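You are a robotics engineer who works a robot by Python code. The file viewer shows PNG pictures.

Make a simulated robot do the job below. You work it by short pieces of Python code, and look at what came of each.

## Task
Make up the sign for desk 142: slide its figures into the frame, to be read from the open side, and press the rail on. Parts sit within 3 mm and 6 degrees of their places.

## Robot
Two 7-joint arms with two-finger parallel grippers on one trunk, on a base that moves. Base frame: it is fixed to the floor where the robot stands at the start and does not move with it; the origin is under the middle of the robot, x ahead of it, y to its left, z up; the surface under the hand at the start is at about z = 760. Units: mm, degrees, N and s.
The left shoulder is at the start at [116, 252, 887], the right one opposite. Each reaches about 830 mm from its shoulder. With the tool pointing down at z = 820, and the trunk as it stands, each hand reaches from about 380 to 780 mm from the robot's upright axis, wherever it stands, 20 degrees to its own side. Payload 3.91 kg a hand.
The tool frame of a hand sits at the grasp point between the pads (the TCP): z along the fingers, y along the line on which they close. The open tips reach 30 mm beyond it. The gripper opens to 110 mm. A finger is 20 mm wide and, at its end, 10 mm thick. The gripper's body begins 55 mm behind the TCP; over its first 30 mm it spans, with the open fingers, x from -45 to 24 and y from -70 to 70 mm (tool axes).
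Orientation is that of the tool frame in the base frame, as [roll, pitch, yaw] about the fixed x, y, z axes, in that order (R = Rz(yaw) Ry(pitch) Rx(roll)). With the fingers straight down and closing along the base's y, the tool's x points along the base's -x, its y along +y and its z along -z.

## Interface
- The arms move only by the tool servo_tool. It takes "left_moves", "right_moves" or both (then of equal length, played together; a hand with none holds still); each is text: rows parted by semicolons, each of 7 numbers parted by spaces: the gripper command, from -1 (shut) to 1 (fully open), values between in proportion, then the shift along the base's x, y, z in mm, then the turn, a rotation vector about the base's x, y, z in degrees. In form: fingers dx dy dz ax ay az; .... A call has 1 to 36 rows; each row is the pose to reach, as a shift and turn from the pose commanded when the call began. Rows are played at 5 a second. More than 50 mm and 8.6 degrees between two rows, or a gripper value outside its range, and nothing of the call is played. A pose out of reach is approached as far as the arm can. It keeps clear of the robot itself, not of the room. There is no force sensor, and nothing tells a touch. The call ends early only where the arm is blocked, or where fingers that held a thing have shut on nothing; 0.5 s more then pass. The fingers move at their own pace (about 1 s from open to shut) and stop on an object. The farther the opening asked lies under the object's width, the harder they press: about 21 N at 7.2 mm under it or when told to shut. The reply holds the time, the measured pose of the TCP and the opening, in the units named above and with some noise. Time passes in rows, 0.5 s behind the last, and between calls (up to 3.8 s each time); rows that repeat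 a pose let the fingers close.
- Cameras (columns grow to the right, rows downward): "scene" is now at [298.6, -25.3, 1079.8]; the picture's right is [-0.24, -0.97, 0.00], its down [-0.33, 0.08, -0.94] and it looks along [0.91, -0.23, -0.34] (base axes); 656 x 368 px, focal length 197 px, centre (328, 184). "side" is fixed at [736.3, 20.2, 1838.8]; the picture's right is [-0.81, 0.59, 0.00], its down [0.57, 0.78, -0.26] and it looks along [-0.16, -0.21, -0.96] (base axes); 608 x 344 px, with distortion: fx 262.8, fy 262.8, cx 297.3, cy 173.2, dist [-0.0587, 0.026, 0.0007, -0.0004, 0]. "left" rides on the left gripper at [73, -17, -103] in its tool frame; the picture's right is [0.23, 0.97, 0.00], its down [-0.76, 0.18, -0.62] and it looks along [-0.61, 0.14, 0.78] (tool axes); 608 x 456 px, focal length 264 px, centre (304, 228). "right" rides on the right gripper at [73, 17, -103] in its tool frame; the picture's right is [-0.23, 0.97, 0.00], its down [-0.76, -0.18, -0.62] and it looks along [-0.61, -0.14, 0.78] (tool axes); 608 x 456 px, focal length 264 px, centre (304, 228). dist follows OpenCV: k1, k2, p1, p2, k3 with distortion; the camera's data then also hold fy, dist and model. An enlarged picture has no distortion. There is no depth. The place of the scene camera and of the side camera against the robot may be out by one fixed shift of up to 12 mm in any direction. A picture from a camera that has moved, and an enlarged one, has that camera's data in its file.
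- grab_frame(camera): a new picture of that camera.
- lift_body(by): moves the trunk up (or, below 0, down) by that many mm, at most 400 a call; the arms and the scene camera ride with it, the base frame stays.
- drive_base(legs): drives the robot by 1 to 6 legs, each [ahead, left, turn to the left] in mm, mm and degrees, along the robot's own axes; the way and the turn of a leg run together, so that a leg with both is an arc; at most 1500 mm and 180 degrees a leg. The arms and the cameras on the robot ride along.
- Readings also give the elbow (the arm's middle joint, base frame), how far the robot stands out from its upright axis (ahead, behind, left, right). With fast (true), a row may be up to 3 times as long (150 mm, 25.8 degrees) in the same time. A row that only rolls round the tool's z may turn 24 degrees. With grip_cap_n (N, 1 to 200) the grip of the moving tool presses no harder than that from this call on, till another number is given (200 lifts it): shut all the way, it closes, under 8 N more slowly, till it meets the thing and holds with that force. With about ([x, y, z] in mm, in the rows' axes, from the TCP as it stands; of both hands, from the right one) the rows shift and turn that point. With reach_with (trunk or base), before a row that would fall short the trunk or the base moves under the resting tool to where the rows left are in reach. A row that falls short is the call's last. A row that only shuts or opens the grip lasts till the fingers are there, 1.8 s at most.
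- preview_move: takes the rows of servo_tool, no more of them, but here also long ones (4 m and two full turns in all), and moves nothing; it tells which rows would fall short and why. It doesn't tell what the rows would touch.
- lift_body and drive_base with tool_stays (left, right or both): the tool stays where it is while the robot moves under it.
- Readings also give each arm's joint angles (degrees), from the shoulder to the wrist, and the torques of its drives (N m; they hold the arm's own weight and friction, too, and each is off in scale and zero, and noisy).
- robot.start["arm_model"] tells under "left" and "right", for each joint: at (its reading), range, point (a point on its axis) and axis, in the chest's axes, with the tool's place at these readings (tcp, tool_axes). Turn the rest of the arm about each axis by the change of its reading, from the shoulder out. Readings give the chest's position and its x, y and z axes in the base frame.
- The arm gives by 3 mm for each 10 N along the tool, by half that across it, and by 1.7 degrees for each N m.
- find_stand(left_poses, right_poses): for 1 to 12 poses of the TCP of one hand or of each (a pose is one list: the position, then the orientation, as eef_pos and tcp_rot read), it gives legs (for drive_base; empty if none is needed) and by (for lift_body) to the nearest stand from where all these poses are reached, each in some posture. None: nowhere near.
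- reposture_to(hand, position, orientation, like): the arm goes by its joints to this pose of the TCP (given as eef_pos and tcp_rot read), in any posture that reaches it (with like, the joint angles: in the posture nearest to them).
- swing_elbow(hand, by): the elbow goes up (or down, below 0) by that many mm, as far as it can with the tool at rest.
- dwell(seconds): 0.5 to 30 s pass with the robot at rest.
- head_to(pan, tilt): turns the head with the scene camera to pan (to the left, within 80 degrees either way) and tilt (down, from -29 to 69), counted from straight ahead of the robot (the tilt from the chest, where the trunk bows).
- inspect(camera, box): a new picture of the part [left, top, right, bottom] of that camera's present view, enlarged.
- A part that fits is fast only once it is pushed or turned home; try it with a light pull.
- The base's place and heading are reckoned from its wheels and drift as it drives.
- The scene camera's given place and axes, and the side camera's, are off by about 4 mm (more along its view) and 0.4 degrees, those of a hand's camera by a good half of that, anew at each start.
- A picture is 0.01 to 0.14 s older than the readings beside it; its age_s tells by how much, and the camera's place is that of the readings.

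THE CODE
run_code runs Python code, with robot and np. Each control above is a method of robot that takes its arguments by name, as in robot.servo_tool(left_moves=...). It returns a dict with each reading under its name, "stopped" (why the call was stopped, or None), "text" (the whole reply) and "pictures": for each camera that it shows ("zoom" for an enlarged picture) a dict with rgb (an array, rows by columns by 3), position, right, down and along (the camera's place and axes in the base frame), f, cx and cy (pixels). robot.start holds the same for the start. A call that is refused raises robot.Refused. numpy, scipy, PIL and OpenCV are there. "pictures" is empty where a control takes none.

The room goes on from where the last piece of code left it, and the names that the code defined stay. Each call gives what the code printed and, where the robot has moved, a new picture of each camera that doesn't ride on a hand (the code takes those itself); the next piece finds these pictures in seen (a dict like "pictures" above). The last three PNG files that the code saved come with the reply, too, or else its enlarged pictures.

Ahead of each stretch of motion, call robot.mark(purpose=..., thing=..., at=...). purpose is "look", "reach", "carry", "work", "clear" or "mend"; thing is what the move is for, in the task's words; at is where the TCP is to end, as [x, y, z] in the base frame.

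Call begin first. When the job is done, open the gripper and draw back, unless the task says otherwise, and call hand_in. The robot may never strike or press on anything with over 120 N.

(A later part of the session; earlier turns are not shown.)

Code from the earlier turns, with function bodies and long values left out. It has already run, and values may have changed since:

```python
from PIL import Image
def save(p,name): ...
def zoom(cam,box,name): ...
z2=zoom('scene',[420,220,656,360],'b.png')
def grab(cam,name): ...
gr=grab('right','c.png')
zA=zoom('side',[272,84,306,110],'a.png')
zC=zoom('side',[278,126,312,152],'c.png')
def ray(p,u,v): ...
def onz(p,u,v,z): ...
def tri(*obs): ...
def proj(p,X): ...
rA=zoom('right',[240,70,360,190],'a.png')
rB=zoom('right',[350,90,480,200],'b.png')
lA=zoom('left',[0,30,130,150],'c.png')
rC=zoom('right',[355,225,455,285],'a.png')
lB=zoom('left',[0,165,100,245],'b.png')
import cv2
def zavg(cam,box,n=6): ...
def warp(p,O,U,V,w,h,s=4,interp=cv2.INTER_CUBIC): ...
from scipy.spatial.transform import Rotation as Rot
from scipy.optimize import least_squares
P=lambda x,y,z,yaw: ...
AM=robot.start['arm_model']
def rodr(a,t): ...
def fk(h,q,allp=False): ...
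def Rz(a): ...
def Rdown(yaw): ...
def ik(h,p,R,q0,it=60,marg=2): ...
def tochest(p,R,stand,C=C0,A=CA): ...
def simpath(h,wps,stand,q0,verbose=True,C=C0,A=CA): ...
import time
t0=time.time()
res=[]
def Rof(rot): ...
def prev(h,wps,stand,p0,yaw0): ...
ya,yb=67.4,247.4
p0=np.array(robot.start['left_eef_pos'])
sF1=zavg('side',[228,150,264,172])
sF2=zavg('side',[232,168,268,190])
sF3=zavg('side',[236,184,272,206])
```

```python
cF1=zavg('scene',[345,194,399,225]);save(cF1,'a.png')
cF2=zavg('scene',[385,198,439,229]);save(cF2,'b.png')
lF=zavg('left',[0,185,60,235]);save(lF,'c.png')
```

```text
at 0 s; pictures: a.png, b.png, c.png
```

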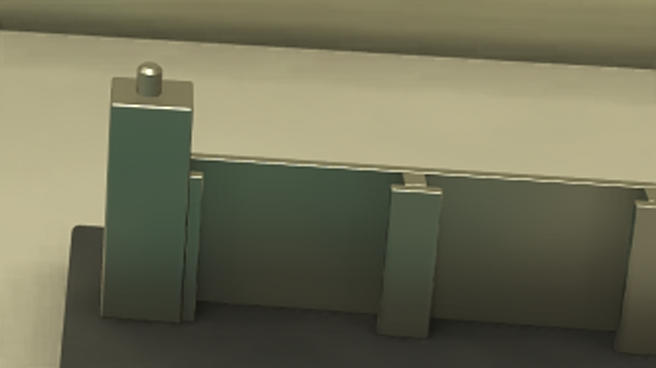

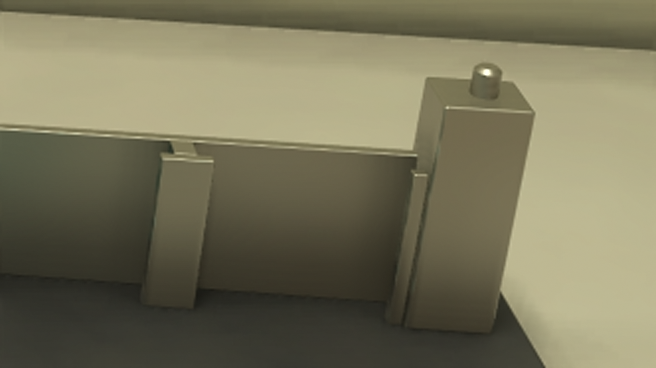

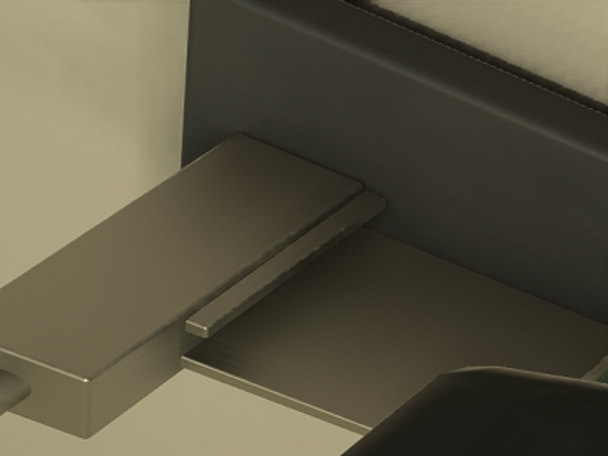

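```python
np.set_printoptions(precision=2,suppress=True,linewidth=160)
G0=dict(fx=734,fy=-311,fz=778,fa=-22.6,Ai=80,Ao=102,Dp=10,Hp=61,Hw=40,g=4.2,tw=3,Ad=27.8,wd=2.7,wl=7,Bl=108,Bd=38,
        rx=432,ry=-410,rz=871,ra=-22.6,pt=68,W=24,Th=3,Fb=60,Fz=-40)
def FP(G,a,b,h): return np.array([G['fx'],G['fy'],G['fz']])+Rz(G['fa'])@[b,a,h]
def RP(G,a,b,h): return np.array([G['rx'],G['ry'],G['rz']])+Rz(G['ra'])@[b,a,h]
OB=[]
def ob(cam,p,lst):
    for e,u_,v_ in lst: OB.append((cam,p,compile(e,'','eval'),u_,v_,e))
ob('side',sF1,[('F(-Ao,Dp,Hp)',252,50),('F(-Ao,-Dp,Hp)',309,39),('F(-Ai,-Dp,Hp)',322,104),('F(-Ai,Dp,Hp)',264,116),('F(-Ai,g+tw,Hw)',285,138),('F(-Ai,g,Hw)',294,137),('F(-Ai,-g,Hw)',320,131),('F(-Ai,-g-tw,Hw)',330,129),('F(-Bl,Bd,0)',179,119),('F(-Bl,-Bd,0)',454,56)])
ob('side',sF2,[('F(-Ad-wd,g,Hw)',270,39),('F(-Ad-wd,-g,Hw)',294,34),('F(-Ad+wd,-g,Hw)',297,51),('F(-Ad+wd,g,Hw)',273,56),('F(-Ad-wl,-g,Hw)',292,22),('F(-Ad-wl,-g-tw,Hw)',302,20),('F(-Ad+wl,-g-tw,Hw)',310,60),('F(-Ad+wl,-g,Hw)',300,62),
 ('F(Ad-wd,g,Hw)',308,237),('F(Ad-wd,-g,Hw)',333,232),('F(Ad+wd,-g,Hw)',336,250),('F(Ad+wd,g,Hw)',312,255),('F(Ad-wl,-g,Hw)',332,220),('F(Ad-wl,-g-tw,Hw)',342,218),('F(Ad+wl,-g-tw,Hw)',349,259),('F(Ad+wl,-g,Hw)',340,261)])
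ob('side',sF3,[('F(Ai,Dp,Hp)',260,191),('F(Ai,-Dp,Hp)',320,180),('F(Ao,-Dp,Hp)',334,250),('F(Ao,Dp,Hp)',274,263),('F(Bl,-Bd,0)',491,290)])
ob('scene',cF1,[('F(Ao,-Dp,Hp)',111,104),('F(Ai,-Dp,Hp)',192,108),('F(Ao,Dp,Hp)',112,77),('F(Ai,Dp,Hp)',193,81),('F(Ao,-Dp,0)',103,317),('F(Ai,-Dp,0)',181,322),('F(Ad+wl,-g-tw,Hw)',391,188),('F(Ad-wl,-g-tw,Hw)',441,191),('F(Ad+wl,-g-tw,0)',378,334),('F(Ad-wl,-g-tw,0)',428,337)])
ob('scene',cF2,[('F(-Ad+wl,-g-tw,Hw)',161,156),('F(-Ad-wl,-g-tw,Hw)',212,159),('F(-Ad+wl,-g-tw,0)',145,305),('F(-Ad-wl,-g-tw,0)',194,308),('F(-Ai,-Dp,Hp)',444,108),('F(-Ao,-Dp,Hp)',533,112),('F(-Ai,Dp,Hp)',426,78),('F(-Ao,Dp,Hp)',513,82),('F(-Ai,-Dp,0)',410,328),('F(-Ao,-Dp,0)',492,332)])
ob('left',lF,[('F(-Ao,-Dp,0)',241,133),('F(-Ai,-Dp,0)',364,185),('F(-Ai,-Dp,Hp)',87,380),('F(-Ai,Dp,Hp)',86,438),('F(-Ai,-g-tw,Hw)',186,322),('F(-Ai,g,Hw)',182,356)])
ob('left',lB,[('F(-Bl,-Bd,0)',121,99)])
ob('right',rC,[('F(-Bl,-Bd,0)',109,144),('F(-Ao,-Dp,0)',104,223),('F(-Bl,Bd,0)',41,309)])
ob('scene',z2,[('K(1.5*pt+W,-Th,0)',171,95),('K(1.5*pt-W,-Th,0)',272,106),('K(.5*pt+W,-Th,0)',309,109),('K(.5*pt-W,-Th,0)',413,120),('K(1.5*pt+W,Fb-Th,Fz)',114,85),('K(1.5*pt-W,Fb-Th,Fz)',191,92),('K(-.5*pt+W,-Th,0)',456,125),('K(-.5*pt-W,-Th,0)',565,136)])
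ob('side',zC,[('K(1.5*pt+W,-Th,0)',431,175),('K(1.5*pt-W,-Th,0)',394,29),('K(1.5*pt+W,Th,0)',414,178),('K(1.5*pt-W,Th,0)',377,32),('K(1.5*pt+W,Fb-Th,Fz)',239,270),('K(1.5*pt-W,Fb-Th,Fz)',205,127),('K(1.5*pt-W,Fb+Th,Fz)',188,130)])
ob('side',zA,[('K(-1.5*pt+W,-Th,0)',357,145),('K(-1.5*pt-W,-Th,0)',324,14),('K(-1.5*pt-W,Th,0)',307,18),('K(-1.5*pt+W,Fb-Th,Fz)',181,252),('K(-1.5*pt-W,Fb-Th,Fz)',150,125),('K(-1.5*pt-W,Fb+Th,Fz)',134,128)])
ob('right',rA,[('K(-1.5*pt-W,-Th,0)',125,246),('K(-1.5*pt+W,-Th,0)',293,273),('K(-1.5*pt+W,Th,0)',290,289),('K(-1.5*pt-W,Th,0)',123,263),('K(-.5*pt-W,-Th,0)',354,285),('K(-.5*pt+W,-Th,0)',515,310),('K(-1.5*pt-W,Fb-Th,Fz)',134,372),('K(-1.5*pt+W,Fb-Th,Fz)',270,392),('K(-.5*pt-W,Fb-Th,Fz)',320,400),('K(-.5*pt+W,Fb-Th,Fz)',452,420)])
ob('right',rB,[('K(.5*pt-W,-Th,0)',123,267),('K(1.5*pt+W,-Th,0)',513,329)])
ob('left',lA,[('K(1.5*pt+W,Fb-Th,Fz)',49,363),('K(1.5*pt+W,Fb+Th,Fz)',49,377)])
def corr(p,c):
    q=dict(p);B=np.array([p['right'],p['down'],p['along']]).T
    q['position']=np.array(p['position'])+B@c[:3]
    B2=B@Rot.from_rotvec(c[3:],degrees=True).as_matrix()
    q['right'],q['down'],q['along']=B2.T
    return q
cams=['side','scene','left','right'];keys=list(G0)
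sig={'side':[8]*3+[.4]*3,'scene':[8]*3+[.4]*3,'left':[2]*3+[.25]*3,'right':[2]*3+[.25]*3}
def unpack(x): return dict(zip(keys,x[:len(keys)])),{c:x[len(keys)+6*i:len(keys)+6*i+6] for i,c in enumerate(cams)}
def resid(x):
    G,CC=unpack(x);env=dict(G);env['F']=lambda a,b,h:FP(G,a,b,h);env['K']=lambda a,b,h:RP(G,a,b,h)
    r=[proj(corr(p,CC[c]),eval(e,env))-[u_,v_] for c,p,e,u_,v_,_ in OB]
    return np.r_[np.ravel(r),np.ravel([CC[c]/sig[c] for c in cams])]
s=least_squares(resid,np.r_[list(G0.values()),np.zeros(24)],loss='soft_l1')
G,CC=unpack(s.x)
print({k:round(float(v),2) for k,v in G.items()});print(CC)
r=resid(s.x)[:2*len(OB)].reshape(-1,2);print('rms',r.std())
for o,e in zip(OB,r):
    if np.linalg.norm(e)>2.5:print(o[0],o[5],e)
```

```text
{'fx': 735.65, 'fy': -308.47, 'fz': 776.5, 'fa': -22.43, 'Ai': 81.02, 'Ao': 100.03, 'Dp': 7.62, 'Hp': 57.67, 'Hw': 39.5, 'g': 3.37, 'tw': 2.66, 'Ad': 27.88, 'wd': 2.45, 'wl': 5.72, 'Bl': 108.72, 'Bd': 39.32, 'rx': 431.48, 'ry': -409.37, 'rz': 870.87, 'ra': -22.81, 'pt': 67.75, 'W': 24.34, 'Th': 2.58, 'Fb': 59.87, 'Fz': -40.74}
{'side': array([ 3.59,  1.17, 13.74,  0.12, -0.41,  0.15]), 'scene': array([ 3.39,  3.34, -1.89, -0.32, -0.58,  0.2 ]), 'left': array([ 0.15,  1.44,  2.59,  0.22,  0.04, -0.12]), 'right': array([-0.91, -0.3 , -2.82, -0.2 ,  0.06,  0.09])}
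rms 1.0445428580581775
side F(Ai,-Dp,Hp) [-0.97 -2.97]
scene F(-Ai,-Dp,0) [-4.34 -0.45]
left F(-Ai,-g-tw,Hw) [-3.81 -1.92]
left F(-Bl,-Bd,0) [-2.21  2.  ]
right F(-Ao,-Dp,0) [ 1.02 -5.  ]
right F(-Bl,Bd,0) [-2.65  1.43]
scene K(1.5*pt-W,-Th,0) [-2.79 -0.26]
at 0 s; pictures: none, as the robot has not moved
```

```python
robot.mark(purpose='reach',thing='figure 1',at=[470,-316,888])
r=robot.drive_base(legs=[[135,15,0]]);print(r['text'])
r=robot.head_to(pan=-52,tilt=32);print(r['text'])
```

```text
time_s: 1.8
left_eef_pos: [565.2, 22.0, 1041.6]
left_tcp_rot: [-179.9, -0.1, 180.0]
left_finger_gap: 109.9
left_joint angles: [167.0, 8.5, -72.1, 80.1, -56.3, 115.2, -95.1]
left_joint torques: [10.71, 3.51, 5.2, -3.13, -0.09, 0.12, 0.06]
left_elbow: [517.3, 290.0, 1084.7]
right_eef_pos: [503.2, -448.3, 1056.7]
right_tcp_rot: [-180.0, 0.0, 180.0]
right_finger_gap: 110.1
right_joint angles: [52.6, 127.0, 20.1, 91.7, 131.9, -115.2, 14.8]
right_joint torques: [4.05, 10.18, 5.57, -4.23, 0.23, 0.26, 0.15]
right_elbow: [235.6, -494.5, 1097.3]
trunk travel left (down, up): [-151.0, 363.0]
robot x, y, heading: [135.5, 17.5, -0.1]
stands out: [482.0, 324.0, 345.0, 586.0]
chest position: [234.7, 16.0, 900.2]
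chest axes: [[0.7444, 0.0003, -0.6677], [-0.0004, 1.0, 0.0], [0.6677, 0.0003, 0.7444]]
head pan, tilt: [-13.9, 20.1]
time_s: 2.8
left_eef_pos: [566.0, 21.5, 1041.8]
left_tcp_rot: [-179.9, -0.1, 180.0]
left_finger_gap: 109.9
left_joint angles: [167.0, 8.6, -72.1, 80.1, -56.3, 115.2, -95.1]
left_joint torques: [10.57, 3.22, 4.94, -3.1, -0.02, 0.17, 0.0]
left_elbow: [517.3, 290.0, 1084.7]
right_eef_pos: [504.1, -449.1, 1056.1]
right_tcp_rot: [-180.0, 0.0, 180.0]
right_finger_gap: 110.1
right_joint angles: [52.6, 127.1, 20.1, 91.7, 131.9, -115.2, 14.8]
right_joint torques: [4.54, 9.61, 5.71, -4.05, 0.22, 0.23, 0.12]
right_elbow: [238.5, -496.1, 1097.2]
trunk travel left (down, up): [-151.0, 363.0]
robot x, y, heading: [135.8, 17.5, -0.1]
stands out: [482.0, 324.0, 345.0, 586.0]
chest position: [235.7, 14.6, 901.4]
chest axes: [[0.7442, 0.0003, -0.6679], [-0.0004, 1.0, 0.0], [0.6679, 0.0003, 0.7442]]
head pan, tilt: [-17.1, 21.1]
cut short: leg 1
at 3 s; pictures: scene, side
```

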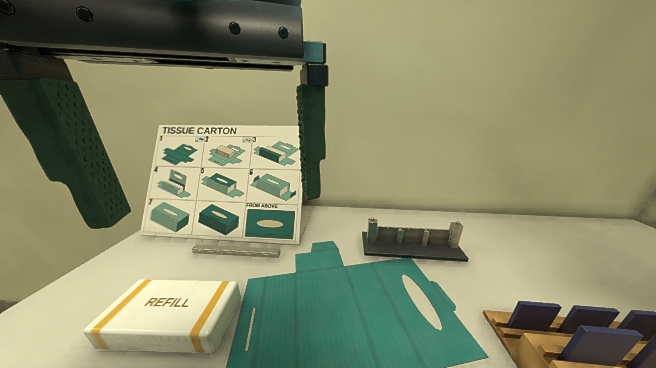

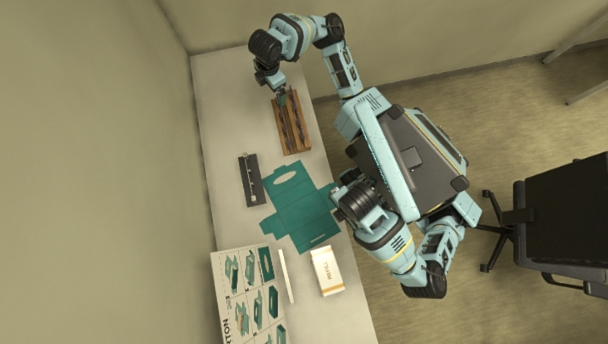

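```python
print(r['stopped'])
g1=grab('right','a.png')
def box_for(p,pts,pad=6):
    q=proj(p,np.array(pts));lo=q.min(0)-pad;hi=q.max(0)+pad
    H,Wd=p['rgb'].shape[:2]
    return [float(max(0,lo[0])),float(max(0,lo[1])),float(min(Wd,hi[0])),float(min(H,hi[1]))]
F=lambda a,b,h:FP(G,a,b,h)
K=lambda a,b,h:RP(G,a,b,h)
print(box_for(g1,[F(100,0,60),F(-100,0,60),F(100,0,0),F(-100,0,0)]))
r1=zavg('right',box_for(g1,[F(100,0,60),F(-100,0,60),F(100,0,0),F(-100,0,0)]),3);save(r1,'b.png')
c1=zavg('scene',box_for(seen['scene'],[F(100,0,60),F(-100,0,60),F(100,0,0),F(-100,0,0)]),3);save(c1,'c.png')
for i in range(4):
    p=robot.grab_frame(camera='right');print(p['pictures']['right']['position'],p['pictures']['right']['along'].tolist(),p.get('right_eef_pos'),p.get('right_tcp_rot'))
```

```text
None
[350.4877676793545, 198.35222253592735, 487.31322104958724, 247.44459189721815]
[ 432.4 -431.9 1158.2] [0.6058, -0.1417, -0.7829] None None
[ 432.4 -431.9 1158.2] [0.6058, -0.1417, -0.7829] None None
[ 432.4 -431.9 1158.2] [0.6058, -0.1417, -0.7829] None None
[ 432.4 -431.9 1158.2] [0.6058, -0.1417, -0.7829] None None
at 3 s; pictures: a.png, b.png, c.png
```

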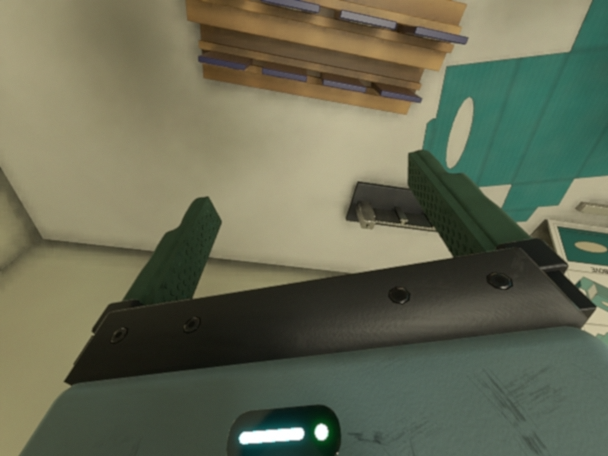

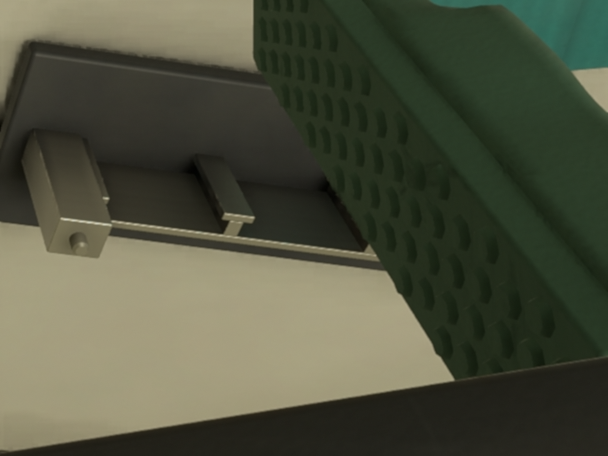

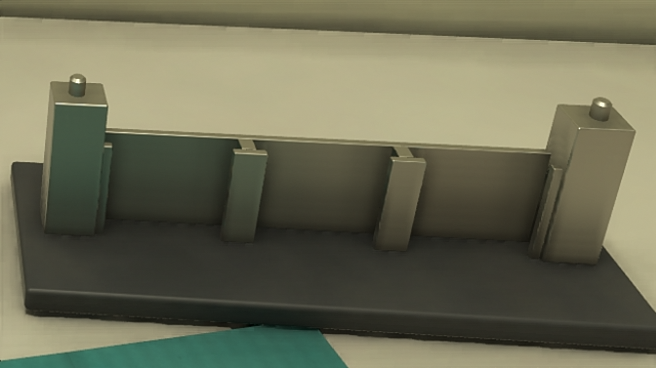

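```python
from scipy.interpolate import PchipInterpolator
from scipy.ndimage import gaussian_filter1d
cmd={'right':dict(p=np.array([504.2,-448.5,1056.7]),R=Rdown(179.97),g=1.0),'left':dict(p=np.array([565.8,21.6,1041.9]),R=Rof([-179.9,-0.1,180]),g=1.0)}
gap2g=lambda w:w/55-1
LOG=[]
def play(h,poses,**kw):
    c=cmd[h];rows=[]
    for p,R,g in poses:
        rv=Rot.from_matrix(R@c['R'].T).as_rotvec(degrees=True)
        rows.append('%.3f %.2f %.2f %.2f %.3f %.3f %.3f'%(g,*(np.asarray(p)-c['p']),*rv))
    r=robot.servo_tool(**{h+'_moves':';'.join(rows)},**kw)
    p,R,g=poses[-1];cmd[h]=dict(p=np.array(p,float),R=R,g=g)
    LOG.append((h,cmd[h],r))
    e=np.array(r[h+'_eef_pos'])-p;er=Rot.from_matrix(Rof(r[h+'_tcp_rot'])@R.T).as_rotvec(degrees=True)
    print('t',r['time_s'],'stopped',r['stopped'],'pos',r[h+'_eef_pos'],'err',e,er,'gap',r[h+'_finger_gap'],'\n q',r[h+'_joint angles'],'tq',r[h+'_joint torques'],'chest',r['chest position'])
    std=('time_s','left_','right_','trunk','robot x','stands','chest','head')
    ex=[l for l in r['text'].split('\n') if not l.startswith(std)]
    if ex:print('NOTE',ex)
    return r
def yawof(R): return np.degrees(np.arctan2(R[1,0],R[0,0]))%360
def ease(s): s=np.clip(s,0,1);return s*s*(3-2*s)
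def trap(s,a=0.2):
    s=np.clip(s,0,1);v=1/(1-a)
    return np.where(s<a,v*s*s/(2*a),np.where(s>1-a,1-v*(1-s)**2/(2*a),v*(s-a/2)))
def line(h,p,R=None,g=None,N=5,c=None,f=ease):
    c=c or cmd[h];R=c['R'] if R is None else R;g=c['g'] if g is None else g
    rv=Rot.from_matrix(R@c['R'].T).as_rotvec()
    return [(c['p']+(np.asarray(p)-c['p'])*s,Rot.from_rotvec(rv*s).as_matrix()@c['R'],c['g']+(g-c['g'])*s) for s in f(np.arange(1,N+1)/N)]
def endof(ps): return dict(p=np.array(ps[-1][0]),R=ps[-1][1],g=ps[-1][2])
def boxedges(f,a0,a1,b0,b1,h0,h1):
    E=[]
    for h in (h0,h1):
        c=[f(a0,b0,h),f(a1,b0,h),f(a1,b1,h),f(a0,b1,h)];E+=[(c[i],c[(i+1)%4]) for i in range(4)]
    return E+[(f(a,b,h0),f(a,b,h1)) for a in(a0,a1) for b in (b0,b1)]
def overlay(p,E,name,cc=None,gain=1.0,S=2):
    im=cv2.resize(np.clip(np.asarray(p['rgb'],np.float32)*gain,0,255).astype(np.uint8),None,fx=S,fy=S,interpolation=cv2.INTER_CUBIC)
    q=corr(p,cc) if cc is not None else p
    for a,b in E:
        A,B=(proj(q,a)+.5)*S-.5,(proj(q,b)+.5)*S-.5
        if max(abs(A).max(),abs(B).max())<1e5: cv2.line(im,tuple(int(v*16) for v in A),tuple(int(v*16) for v in B),(255,40,40),1,cv2.LINE_AA,4)
    Image.fromarray(im).save(name)
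q=corr(r1,CC['right']);print(proj(q,np.array([F(-G['Ao'],-G['Dp'],G['Hp']),F(-G['Ai'],-G['Dp'],G['Hp'])])),'seen (60,217),(111,224)')
t1=K(1.5*G['pt'],0,0);print(t1)
robot.mark(purpose='reach',thing='figure 1',at=[float(t1[0]),float(t1[1]),888])
r=play('right',line('right',t1+[0,0,48],Rdown(90+G['ra']),gap2g(30),N=17,f=trap))
g2=grab('right','a.png')
E=boxedges(K,1.5*G['pt']-24.2,1.5*G['pt']+24.2,-2.5,2.5,-48,0)
r2=zavg('right',box_for(g2,[e[0] for e in E],30),3);overlay(r2,E,'b.png',CC['right'],1.5)
```

```text
[[ 58.19 216.01]
 [110.57 222.95]] seen (60,217),(111,224)
[ 470.88 -315.7   870.87]
t 6.5 stopped None pos [472.0, -315.9, 918.3] err [ 1.12 -0.2  -0.57] [-0.09  0.04  0.11] gap 30.2 
 q [59.6, 133.3, 10.2, 130.4, 140.7, -84.2, 147.3] tq [2.76, 6.17, 4.55, -5.43, 0.23, 0.21, 0.03] chest [235.8, 14.6, 901.2]
NOTE ["right joints allow a turn about the tool's z of: [30.0, -340.0]"]
at 7 s; pictures: scene, side, a.png, b.png
```

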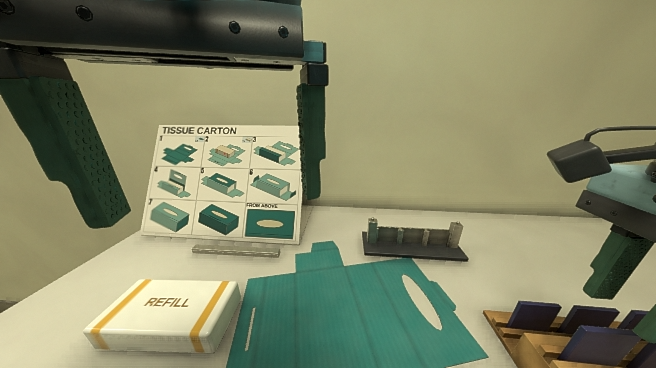

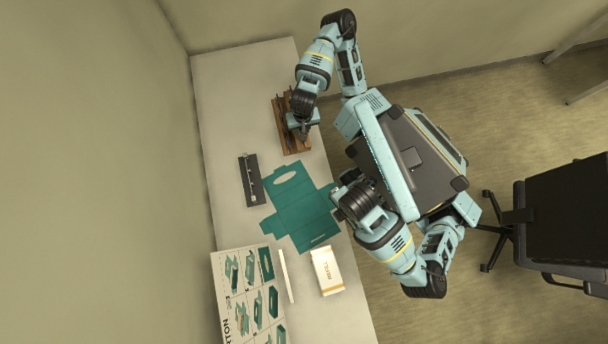

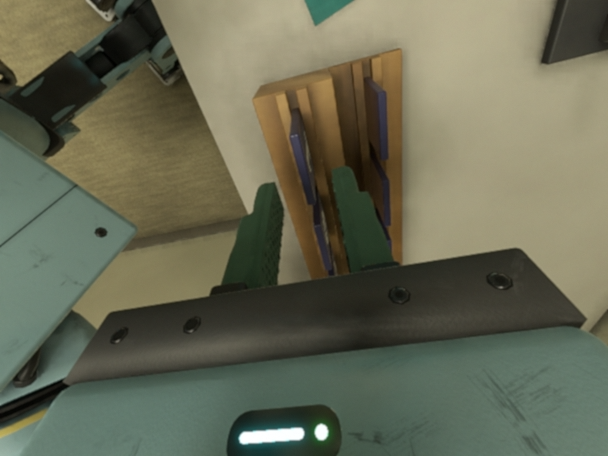

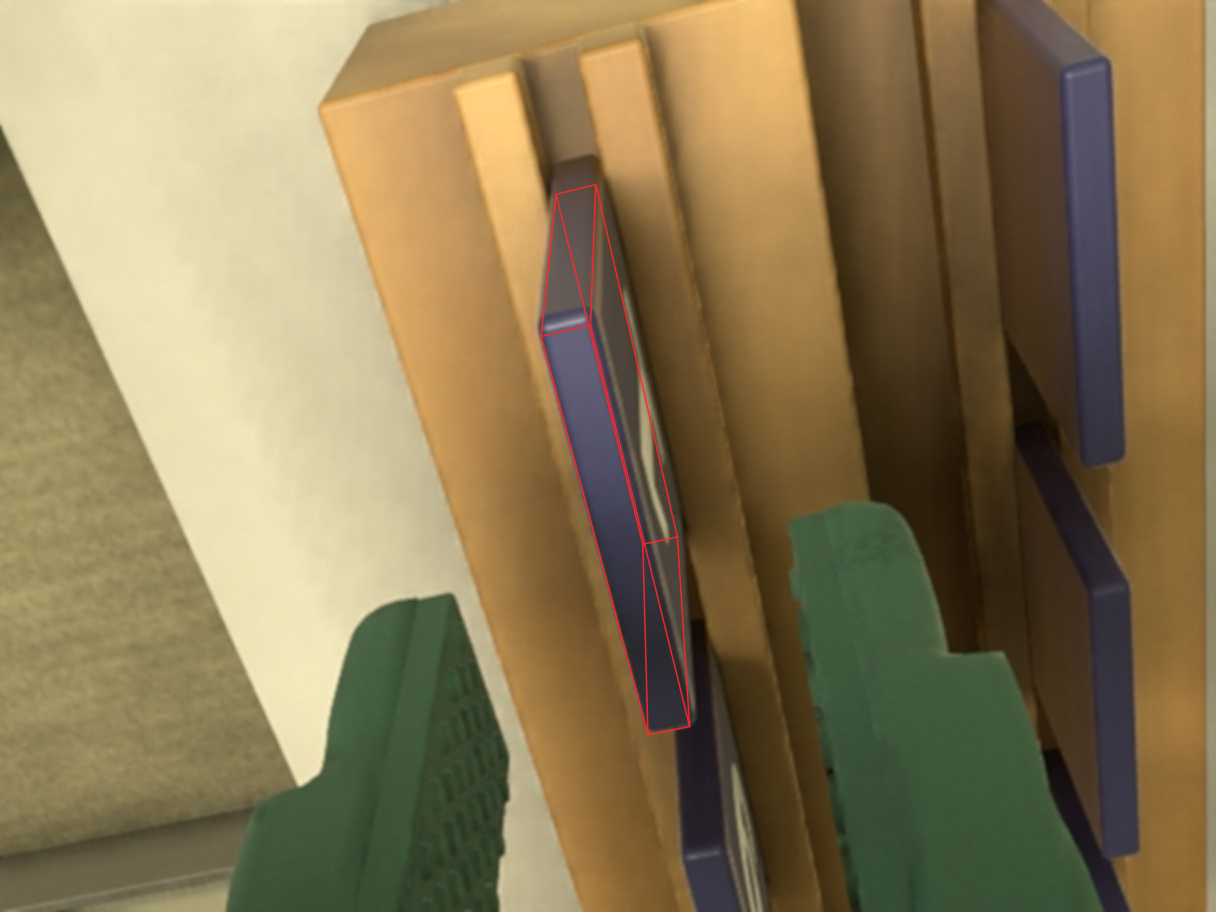

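```python
def toolcam(p,r,h='right'):
    R=Rof(r[h+'_tcp_rot']);t=np.array(r[h+'_eef_pos'])
    return dict(position=R.T@(np.array(p['position'])-t),right=R.T@p['right'],down=R.T@p['down'],along=R.T@p['along'])
print({k:np.round(v,4).tolist() for k,v in toolcam(r2,r).items()})
print({k:np.round(v,4).tolist() for k,v in toolcam(gr,robot.start).items()})
q=corr(r2,CC['right']);c=cmd['right']
for uv in((226,297),(395,260)):
    X=onz(q,*uv,c['p'][2]-30);print('tip in tool',c['R'].T@(X-c['p']))
for uv in((283,160),(335,362)):
    X=onz(q,*uv,t1[2]);print('tile end in tool',c['R'].T@(X-c['p']))
uR=Rz(G['ra'])@[0,1,0];nR=Rz(G['ra'])@[1,0,0]
pg=t1+[0,0,17.5]+0.5*uR
ps=line('right',pg,g=gap2g(20),N=4)
r=play('right',ps+[(pg,ps[-1][1],-1.0)])
g3=grab('right','a.png')
r3=zavg('right',box_for(g3,[e[0] for e in E],30),3);overlay(r3,E,'b.png',CC['right'],1.5)
```

```text
{'position': [73.9291, 17.0194, -102.8292], 'right': [-0.2269, 0.9739, -0.0022], 'down': [-0.7609, -0.1787, -0.6238], 'along': [-0.6079, -0.1399, 0.7816]}
{'position': [73.1, 19.0, -100.8], 'right': [-0.229, 0.9735, -0.0003], 'down': [-0.7608, -0.1792, -0.6237], 'along': [-0.6073, -0.1425, 0.7816]}
tip in tool [  7.93 -15.    30.  ]
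tip in tool [ 8.19 18.18 30.  ]
tile end in tool [25.09  0.35 48.  ]
tile end in tool [-23.49   0.41  48.  ]
t 8.1 stopped None pos [473.3, -314.1, 887.0] err [ 2.23  1.14 -1.37] [-0.18  0.08  0.21] gap 5.0 
 q [58.3, 132.1, 7.8, 134.5, 137.3, -79.6, 149.2] tq [3.11, 6.88, 4.26, -5.02, 0.28, 0.25, 0.1] chest [235.7, 14.6, 901.2]
NOTE ["right joints allow a turn about the tool's z of: [30.0, -340.0]"]
at 8 s; pictures: scene, side, a.png, b.png
```

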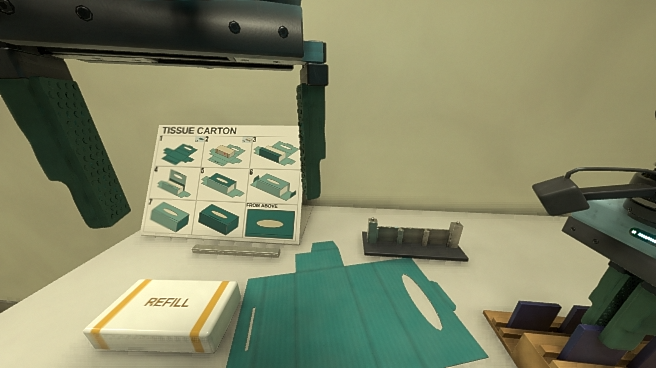

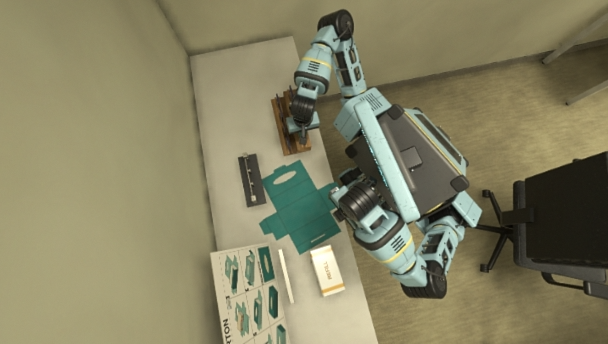

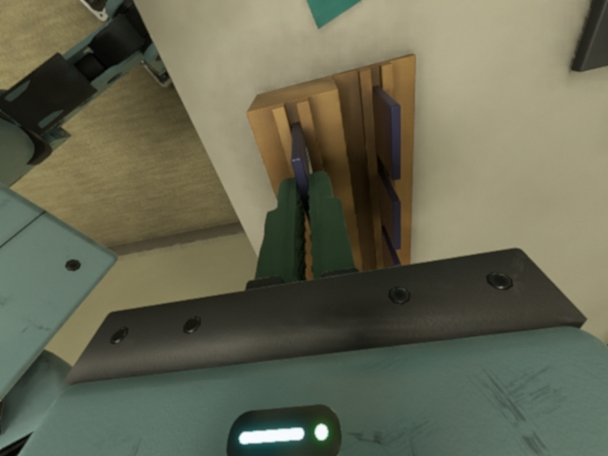

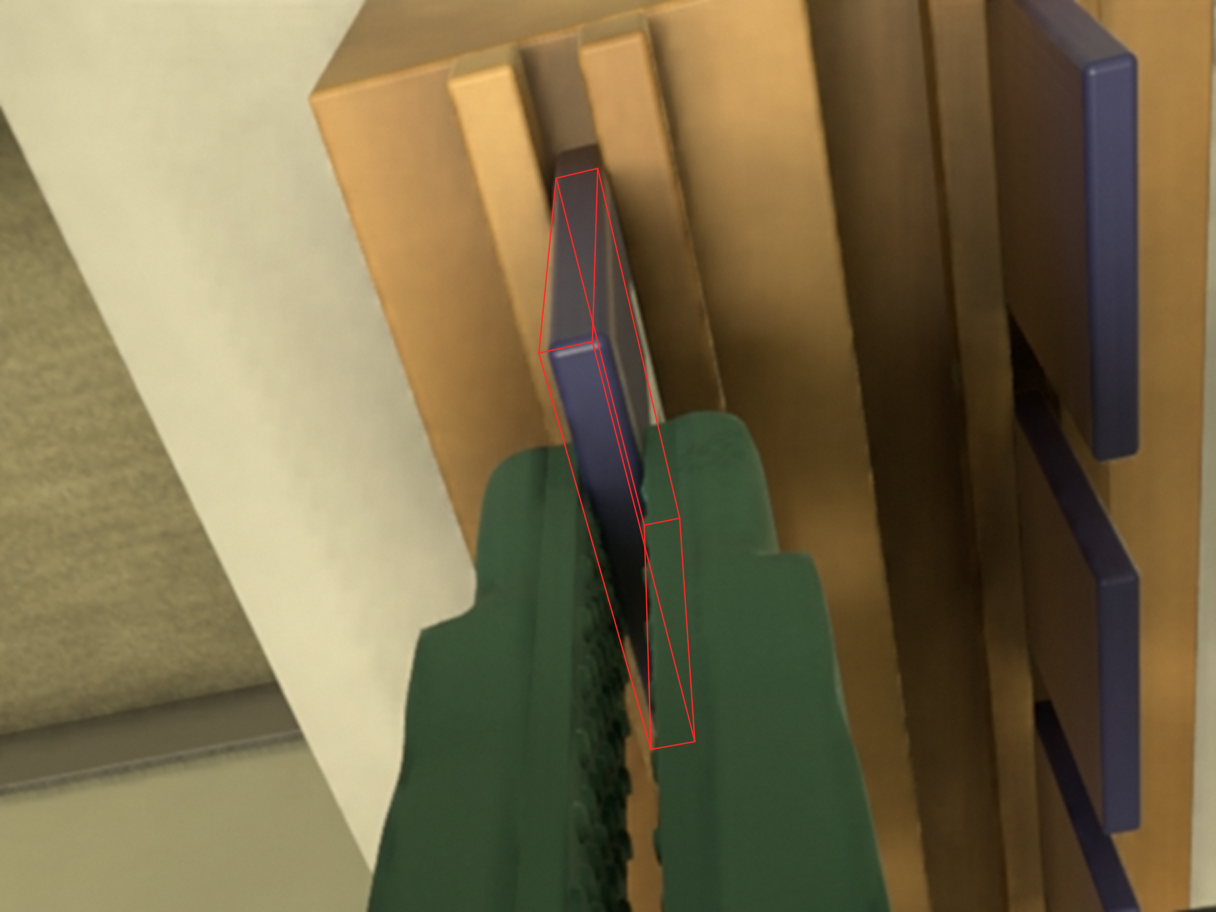

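```python
uF=Rz(G['fa'])@[0,1,0];nF=Rz(G['fa'])@[1,0,0]
def arc(h,p1,yaw1,ztop,N,g1=None,up=0.22,xy=(0.10,0.95),rot=(0.10,0.97),dn=0.72,gs=(0,0.3),yaw0=None):
    c=cmd[h];p0=c['p'];y0=yawof(c['R']) if yaw0 is None else yaw0;g1=c['g'] if g1 is None else g1;out=[]
    tilt=Rot.from_matrix(c['R']@Rdown(y0).T).as_rotvec()
    for s in np.arange(1,N+1)/N:
        a=trap((s-xy[0])/(xy[1]-xy[0]),0.35);b=trap((s-rot[0])/(rot[1]-rot[0]),0.12)
        p=p0+(np.asarray(p1)-p0)*a
        p[2]=p0[2]+(ztop-p0[2])*ease(s/up)+(p1[2]-ztop)*ease((s-dn)/(1-dn))
        out.append((p,Rot.from_rotvec(tilt*(1-b)).as_matrix()@Rdown(y0+(yaw1-y0)*b),c['g']+(g1-c['g'])*ease((s-gs[0])/(gs[1]-gs[0]))))
    st=[(np.linalg.norm(b[0]-a[0]),np.degrees(Rot.from_matrix(b[1]@a[1].T).magnitude())) for a,b in zip([(p0,c['R'])]+out[:-1],out)]
    print('max step',np.max(st,0))
    return out
pk=[F(2*G['Ad'],0,0),F(0,0,0),F(-2*G['Ad'],0,0)]
robot.mark(purpose='carry',thing='figure 1',at=[float(pk[0][0]),float(pk[0][1]),850])
r=play('right',arc('right',pk[0]+[0,0,140],270+G['fa'],945,28))
def frameE(G,f=None):
    f=f or (lambda a,b,h:FP(G,a,b,h));E=[]
    for s in (1,-1):
        E+=boxedges(f,s*G['Ai'],s*G['Ao'],-G['Dp'],G['Dp'],0,G['Hp'])
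        E+=boxedges(f,s*G['Ad']-G['wd'],s*G['Ad']+G['wd'],-G['g'],G['g'],0,G['Hw'])[4:8]
        E+=boxedges(f,s*G['Ad']-G['wl'],s*G['Ad']+G['wl'],-G['g']-G['tw'],-G['g'],0,G['Hw'])[4:8]
    E+=boxedges(f,-G['Ai'],G['Ai'],G['g'],G['g']+G['tw'],0,G['Hw'])[4:8]
    E+=boxedges(f,-G['Bl'],G['Bl'],-G['Bd'],G['Bd'],0,0)[4:8]
    return E
g4=grab('right','a.png')
r4=zavg('right',box_for(g4,[F(20,-15,0),F(20,15,0),F(20,15,40),F(105,-15,60),F(105,15,60)],5),3);overlay(r4,frameE(G),'b.png',CC['right'],1.5);overlay(r4,[],'c.png',None,1.5)
```

```text
max step [18.86  8.41]
t 14.1 stopped None pos [758.5, -256.1, 916.2] err [ 1.58  0.84 -0.3 ] [-0.15  0.17  0.23] gap 4.9 
 q [-9.8, 146.6, 62.7, 71.6, 120.8, -96.4, -35.4] tq [16.19, 1.96, 6.35, -2.89, 0.19, 0.35, 0.1] chest [235.6, 14.6, 901.7]
NOTE ["right joints allow a turn about the tool's z of: [200.0, -140.0]"]
at 14 s; pictures: scene, side, a.png, b.png, c.png
```

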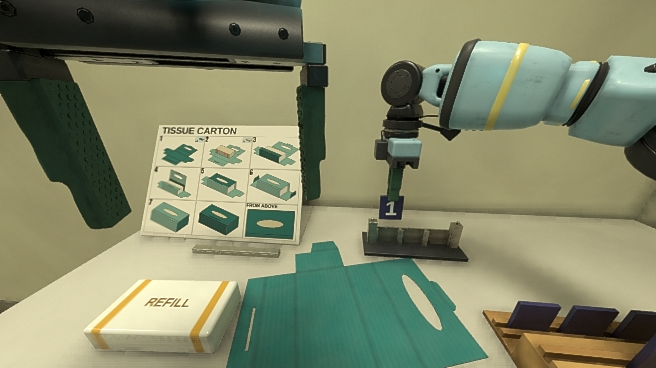

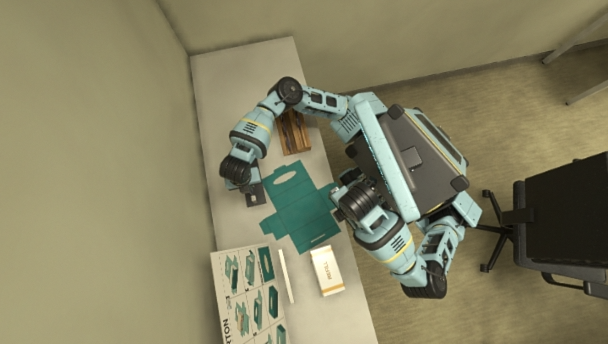

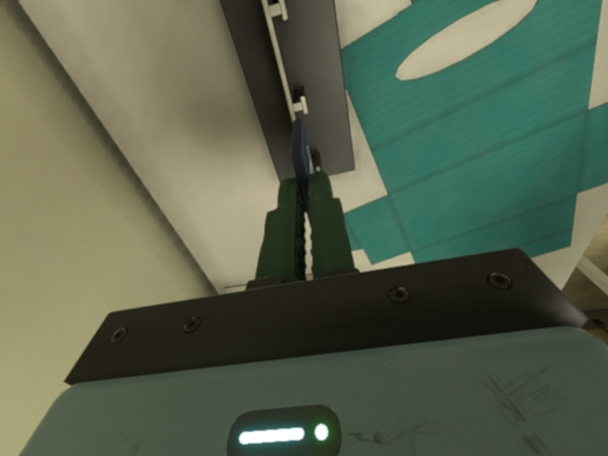

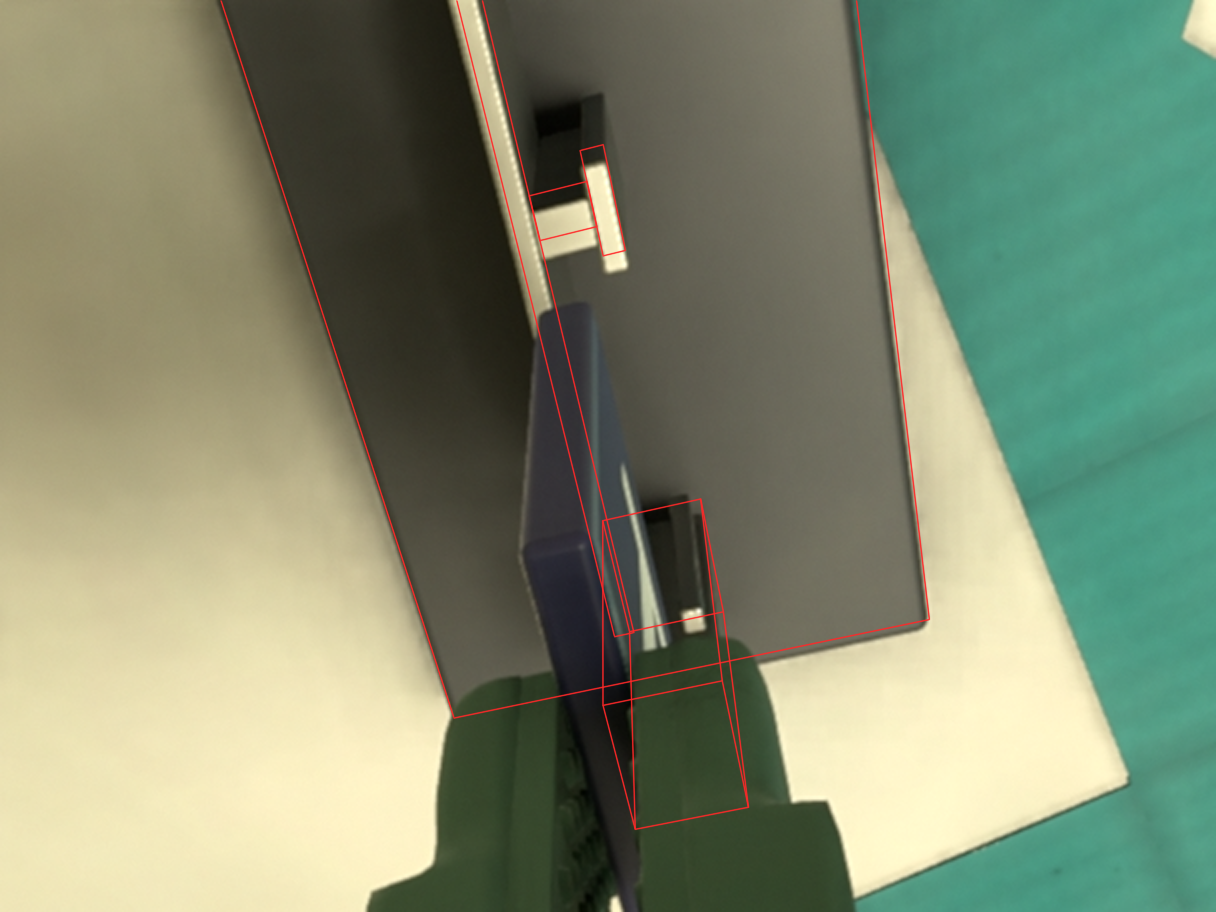

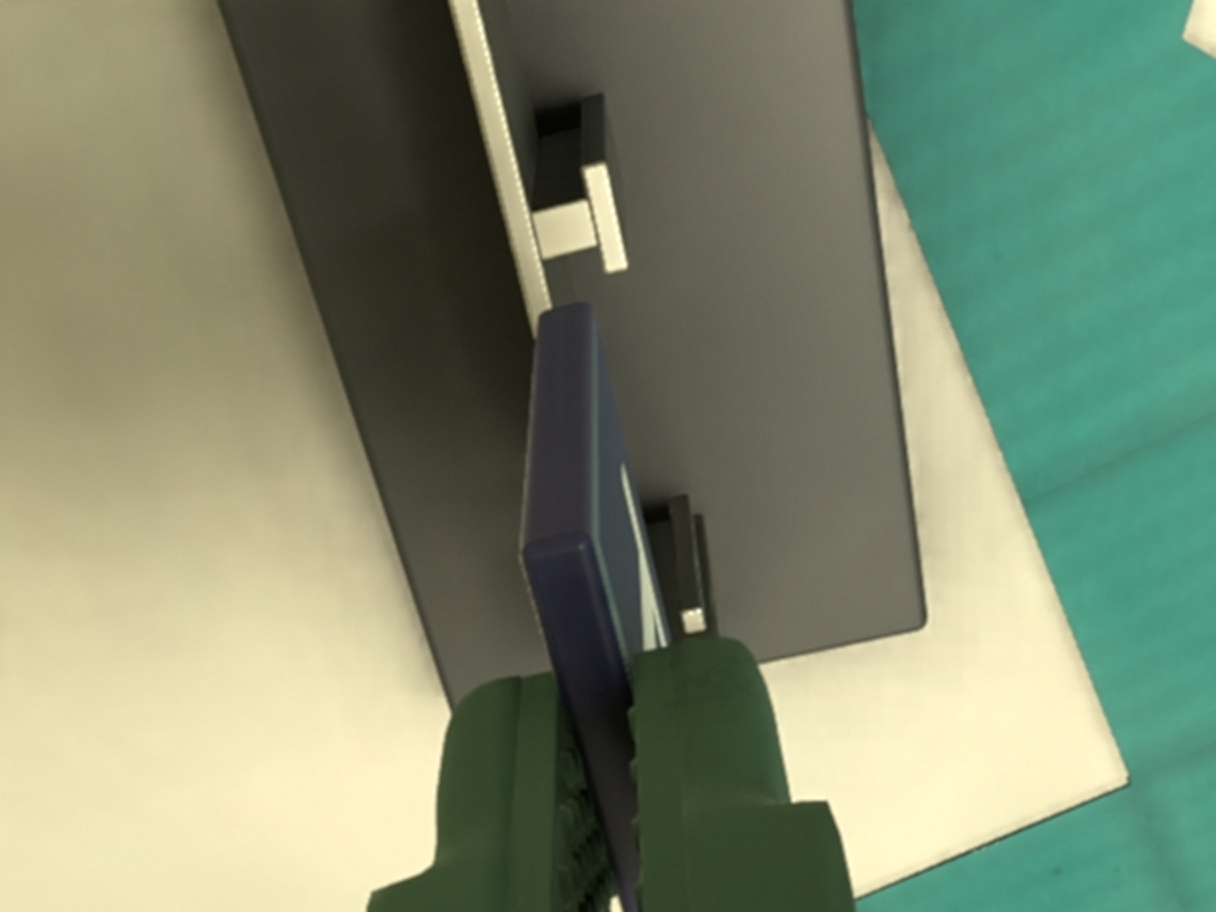

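```python
c2=zavg('scene',box_for(seen['scene'],[F(100,0,125),F(10,0,125),F(100,0,20),F(10,0,20)],2),4);overlay(c2,[],'a.png',None,1.3)
r5=zavg('right',[220,0,380,120],4);overlay(r5,[],'b.png',None,1.3)
gl2=grab('left','l.png')
print(box_for(gl2,[F(100,0,125),F(10,0,125),F(100,0,20),F(10,0,20)],2))
l2=zavg('left',[0,60,120,180],3);overlay(l2,[],'c.png',None,1.2,1)
```

```text
[0.0, 168.29792272568534, 127.72177445428258, 248.81572769277514]
at 14 s; pictures: b.png, l.png, c.png
```

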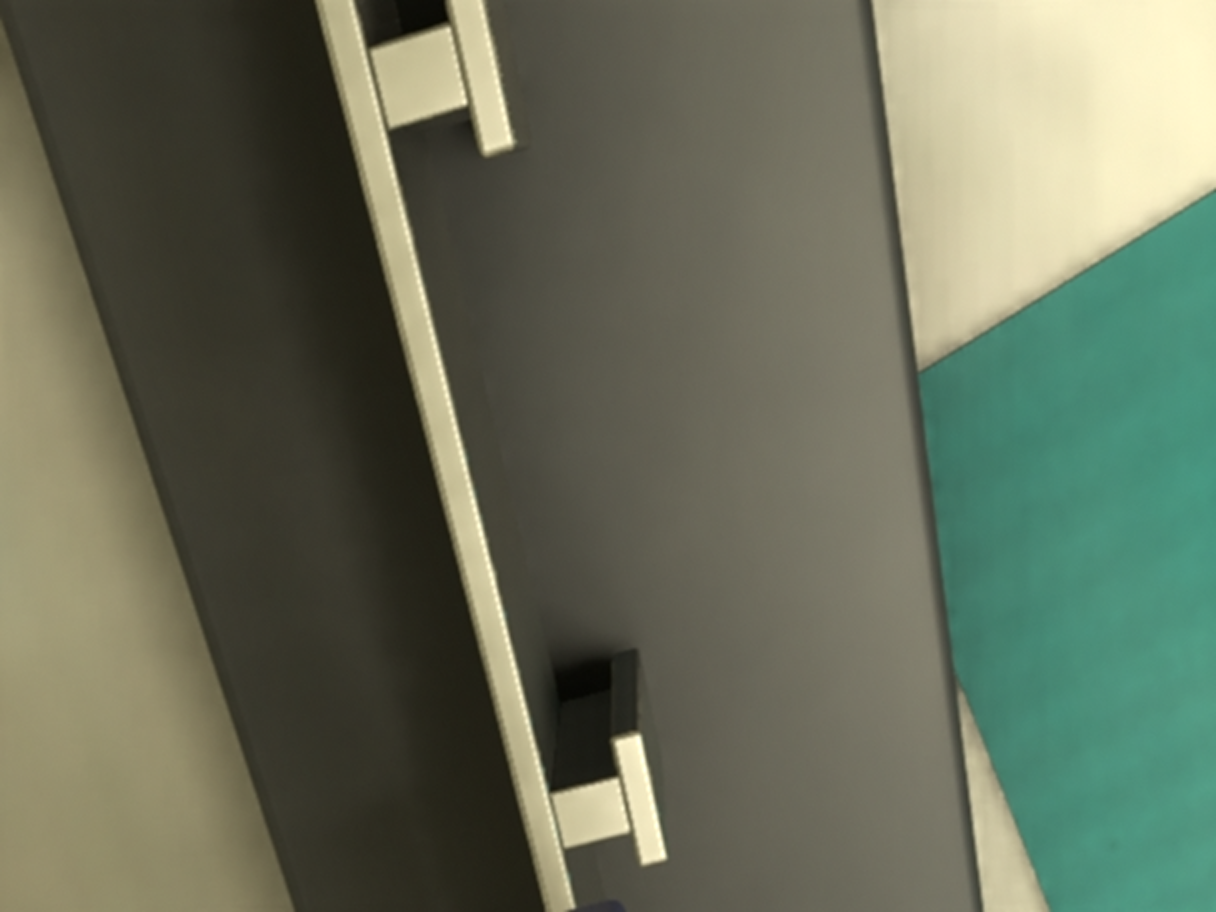

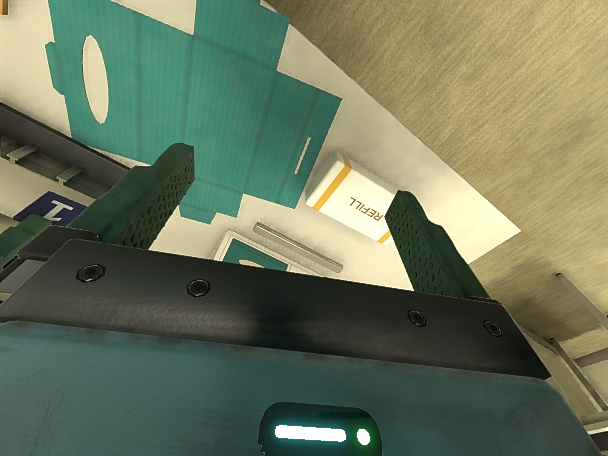

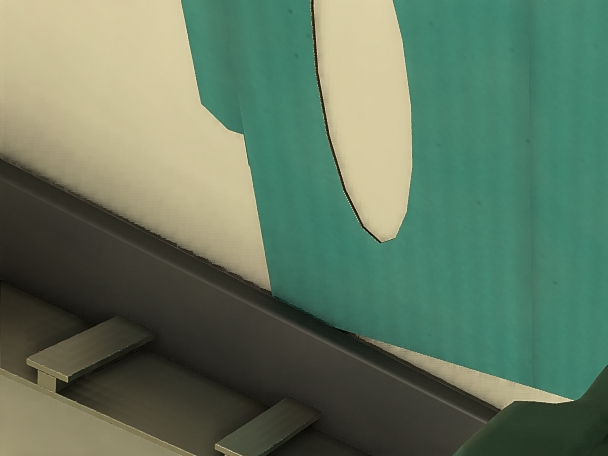

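```python
overlay(c2,[],'a.png',None,1.3)
l3=zavg('left',[0,140,120,230],4);overlay(l3,[],'b.png',None,1.4)
```

```text
at 14 s; pictures: a.png, b.png
```

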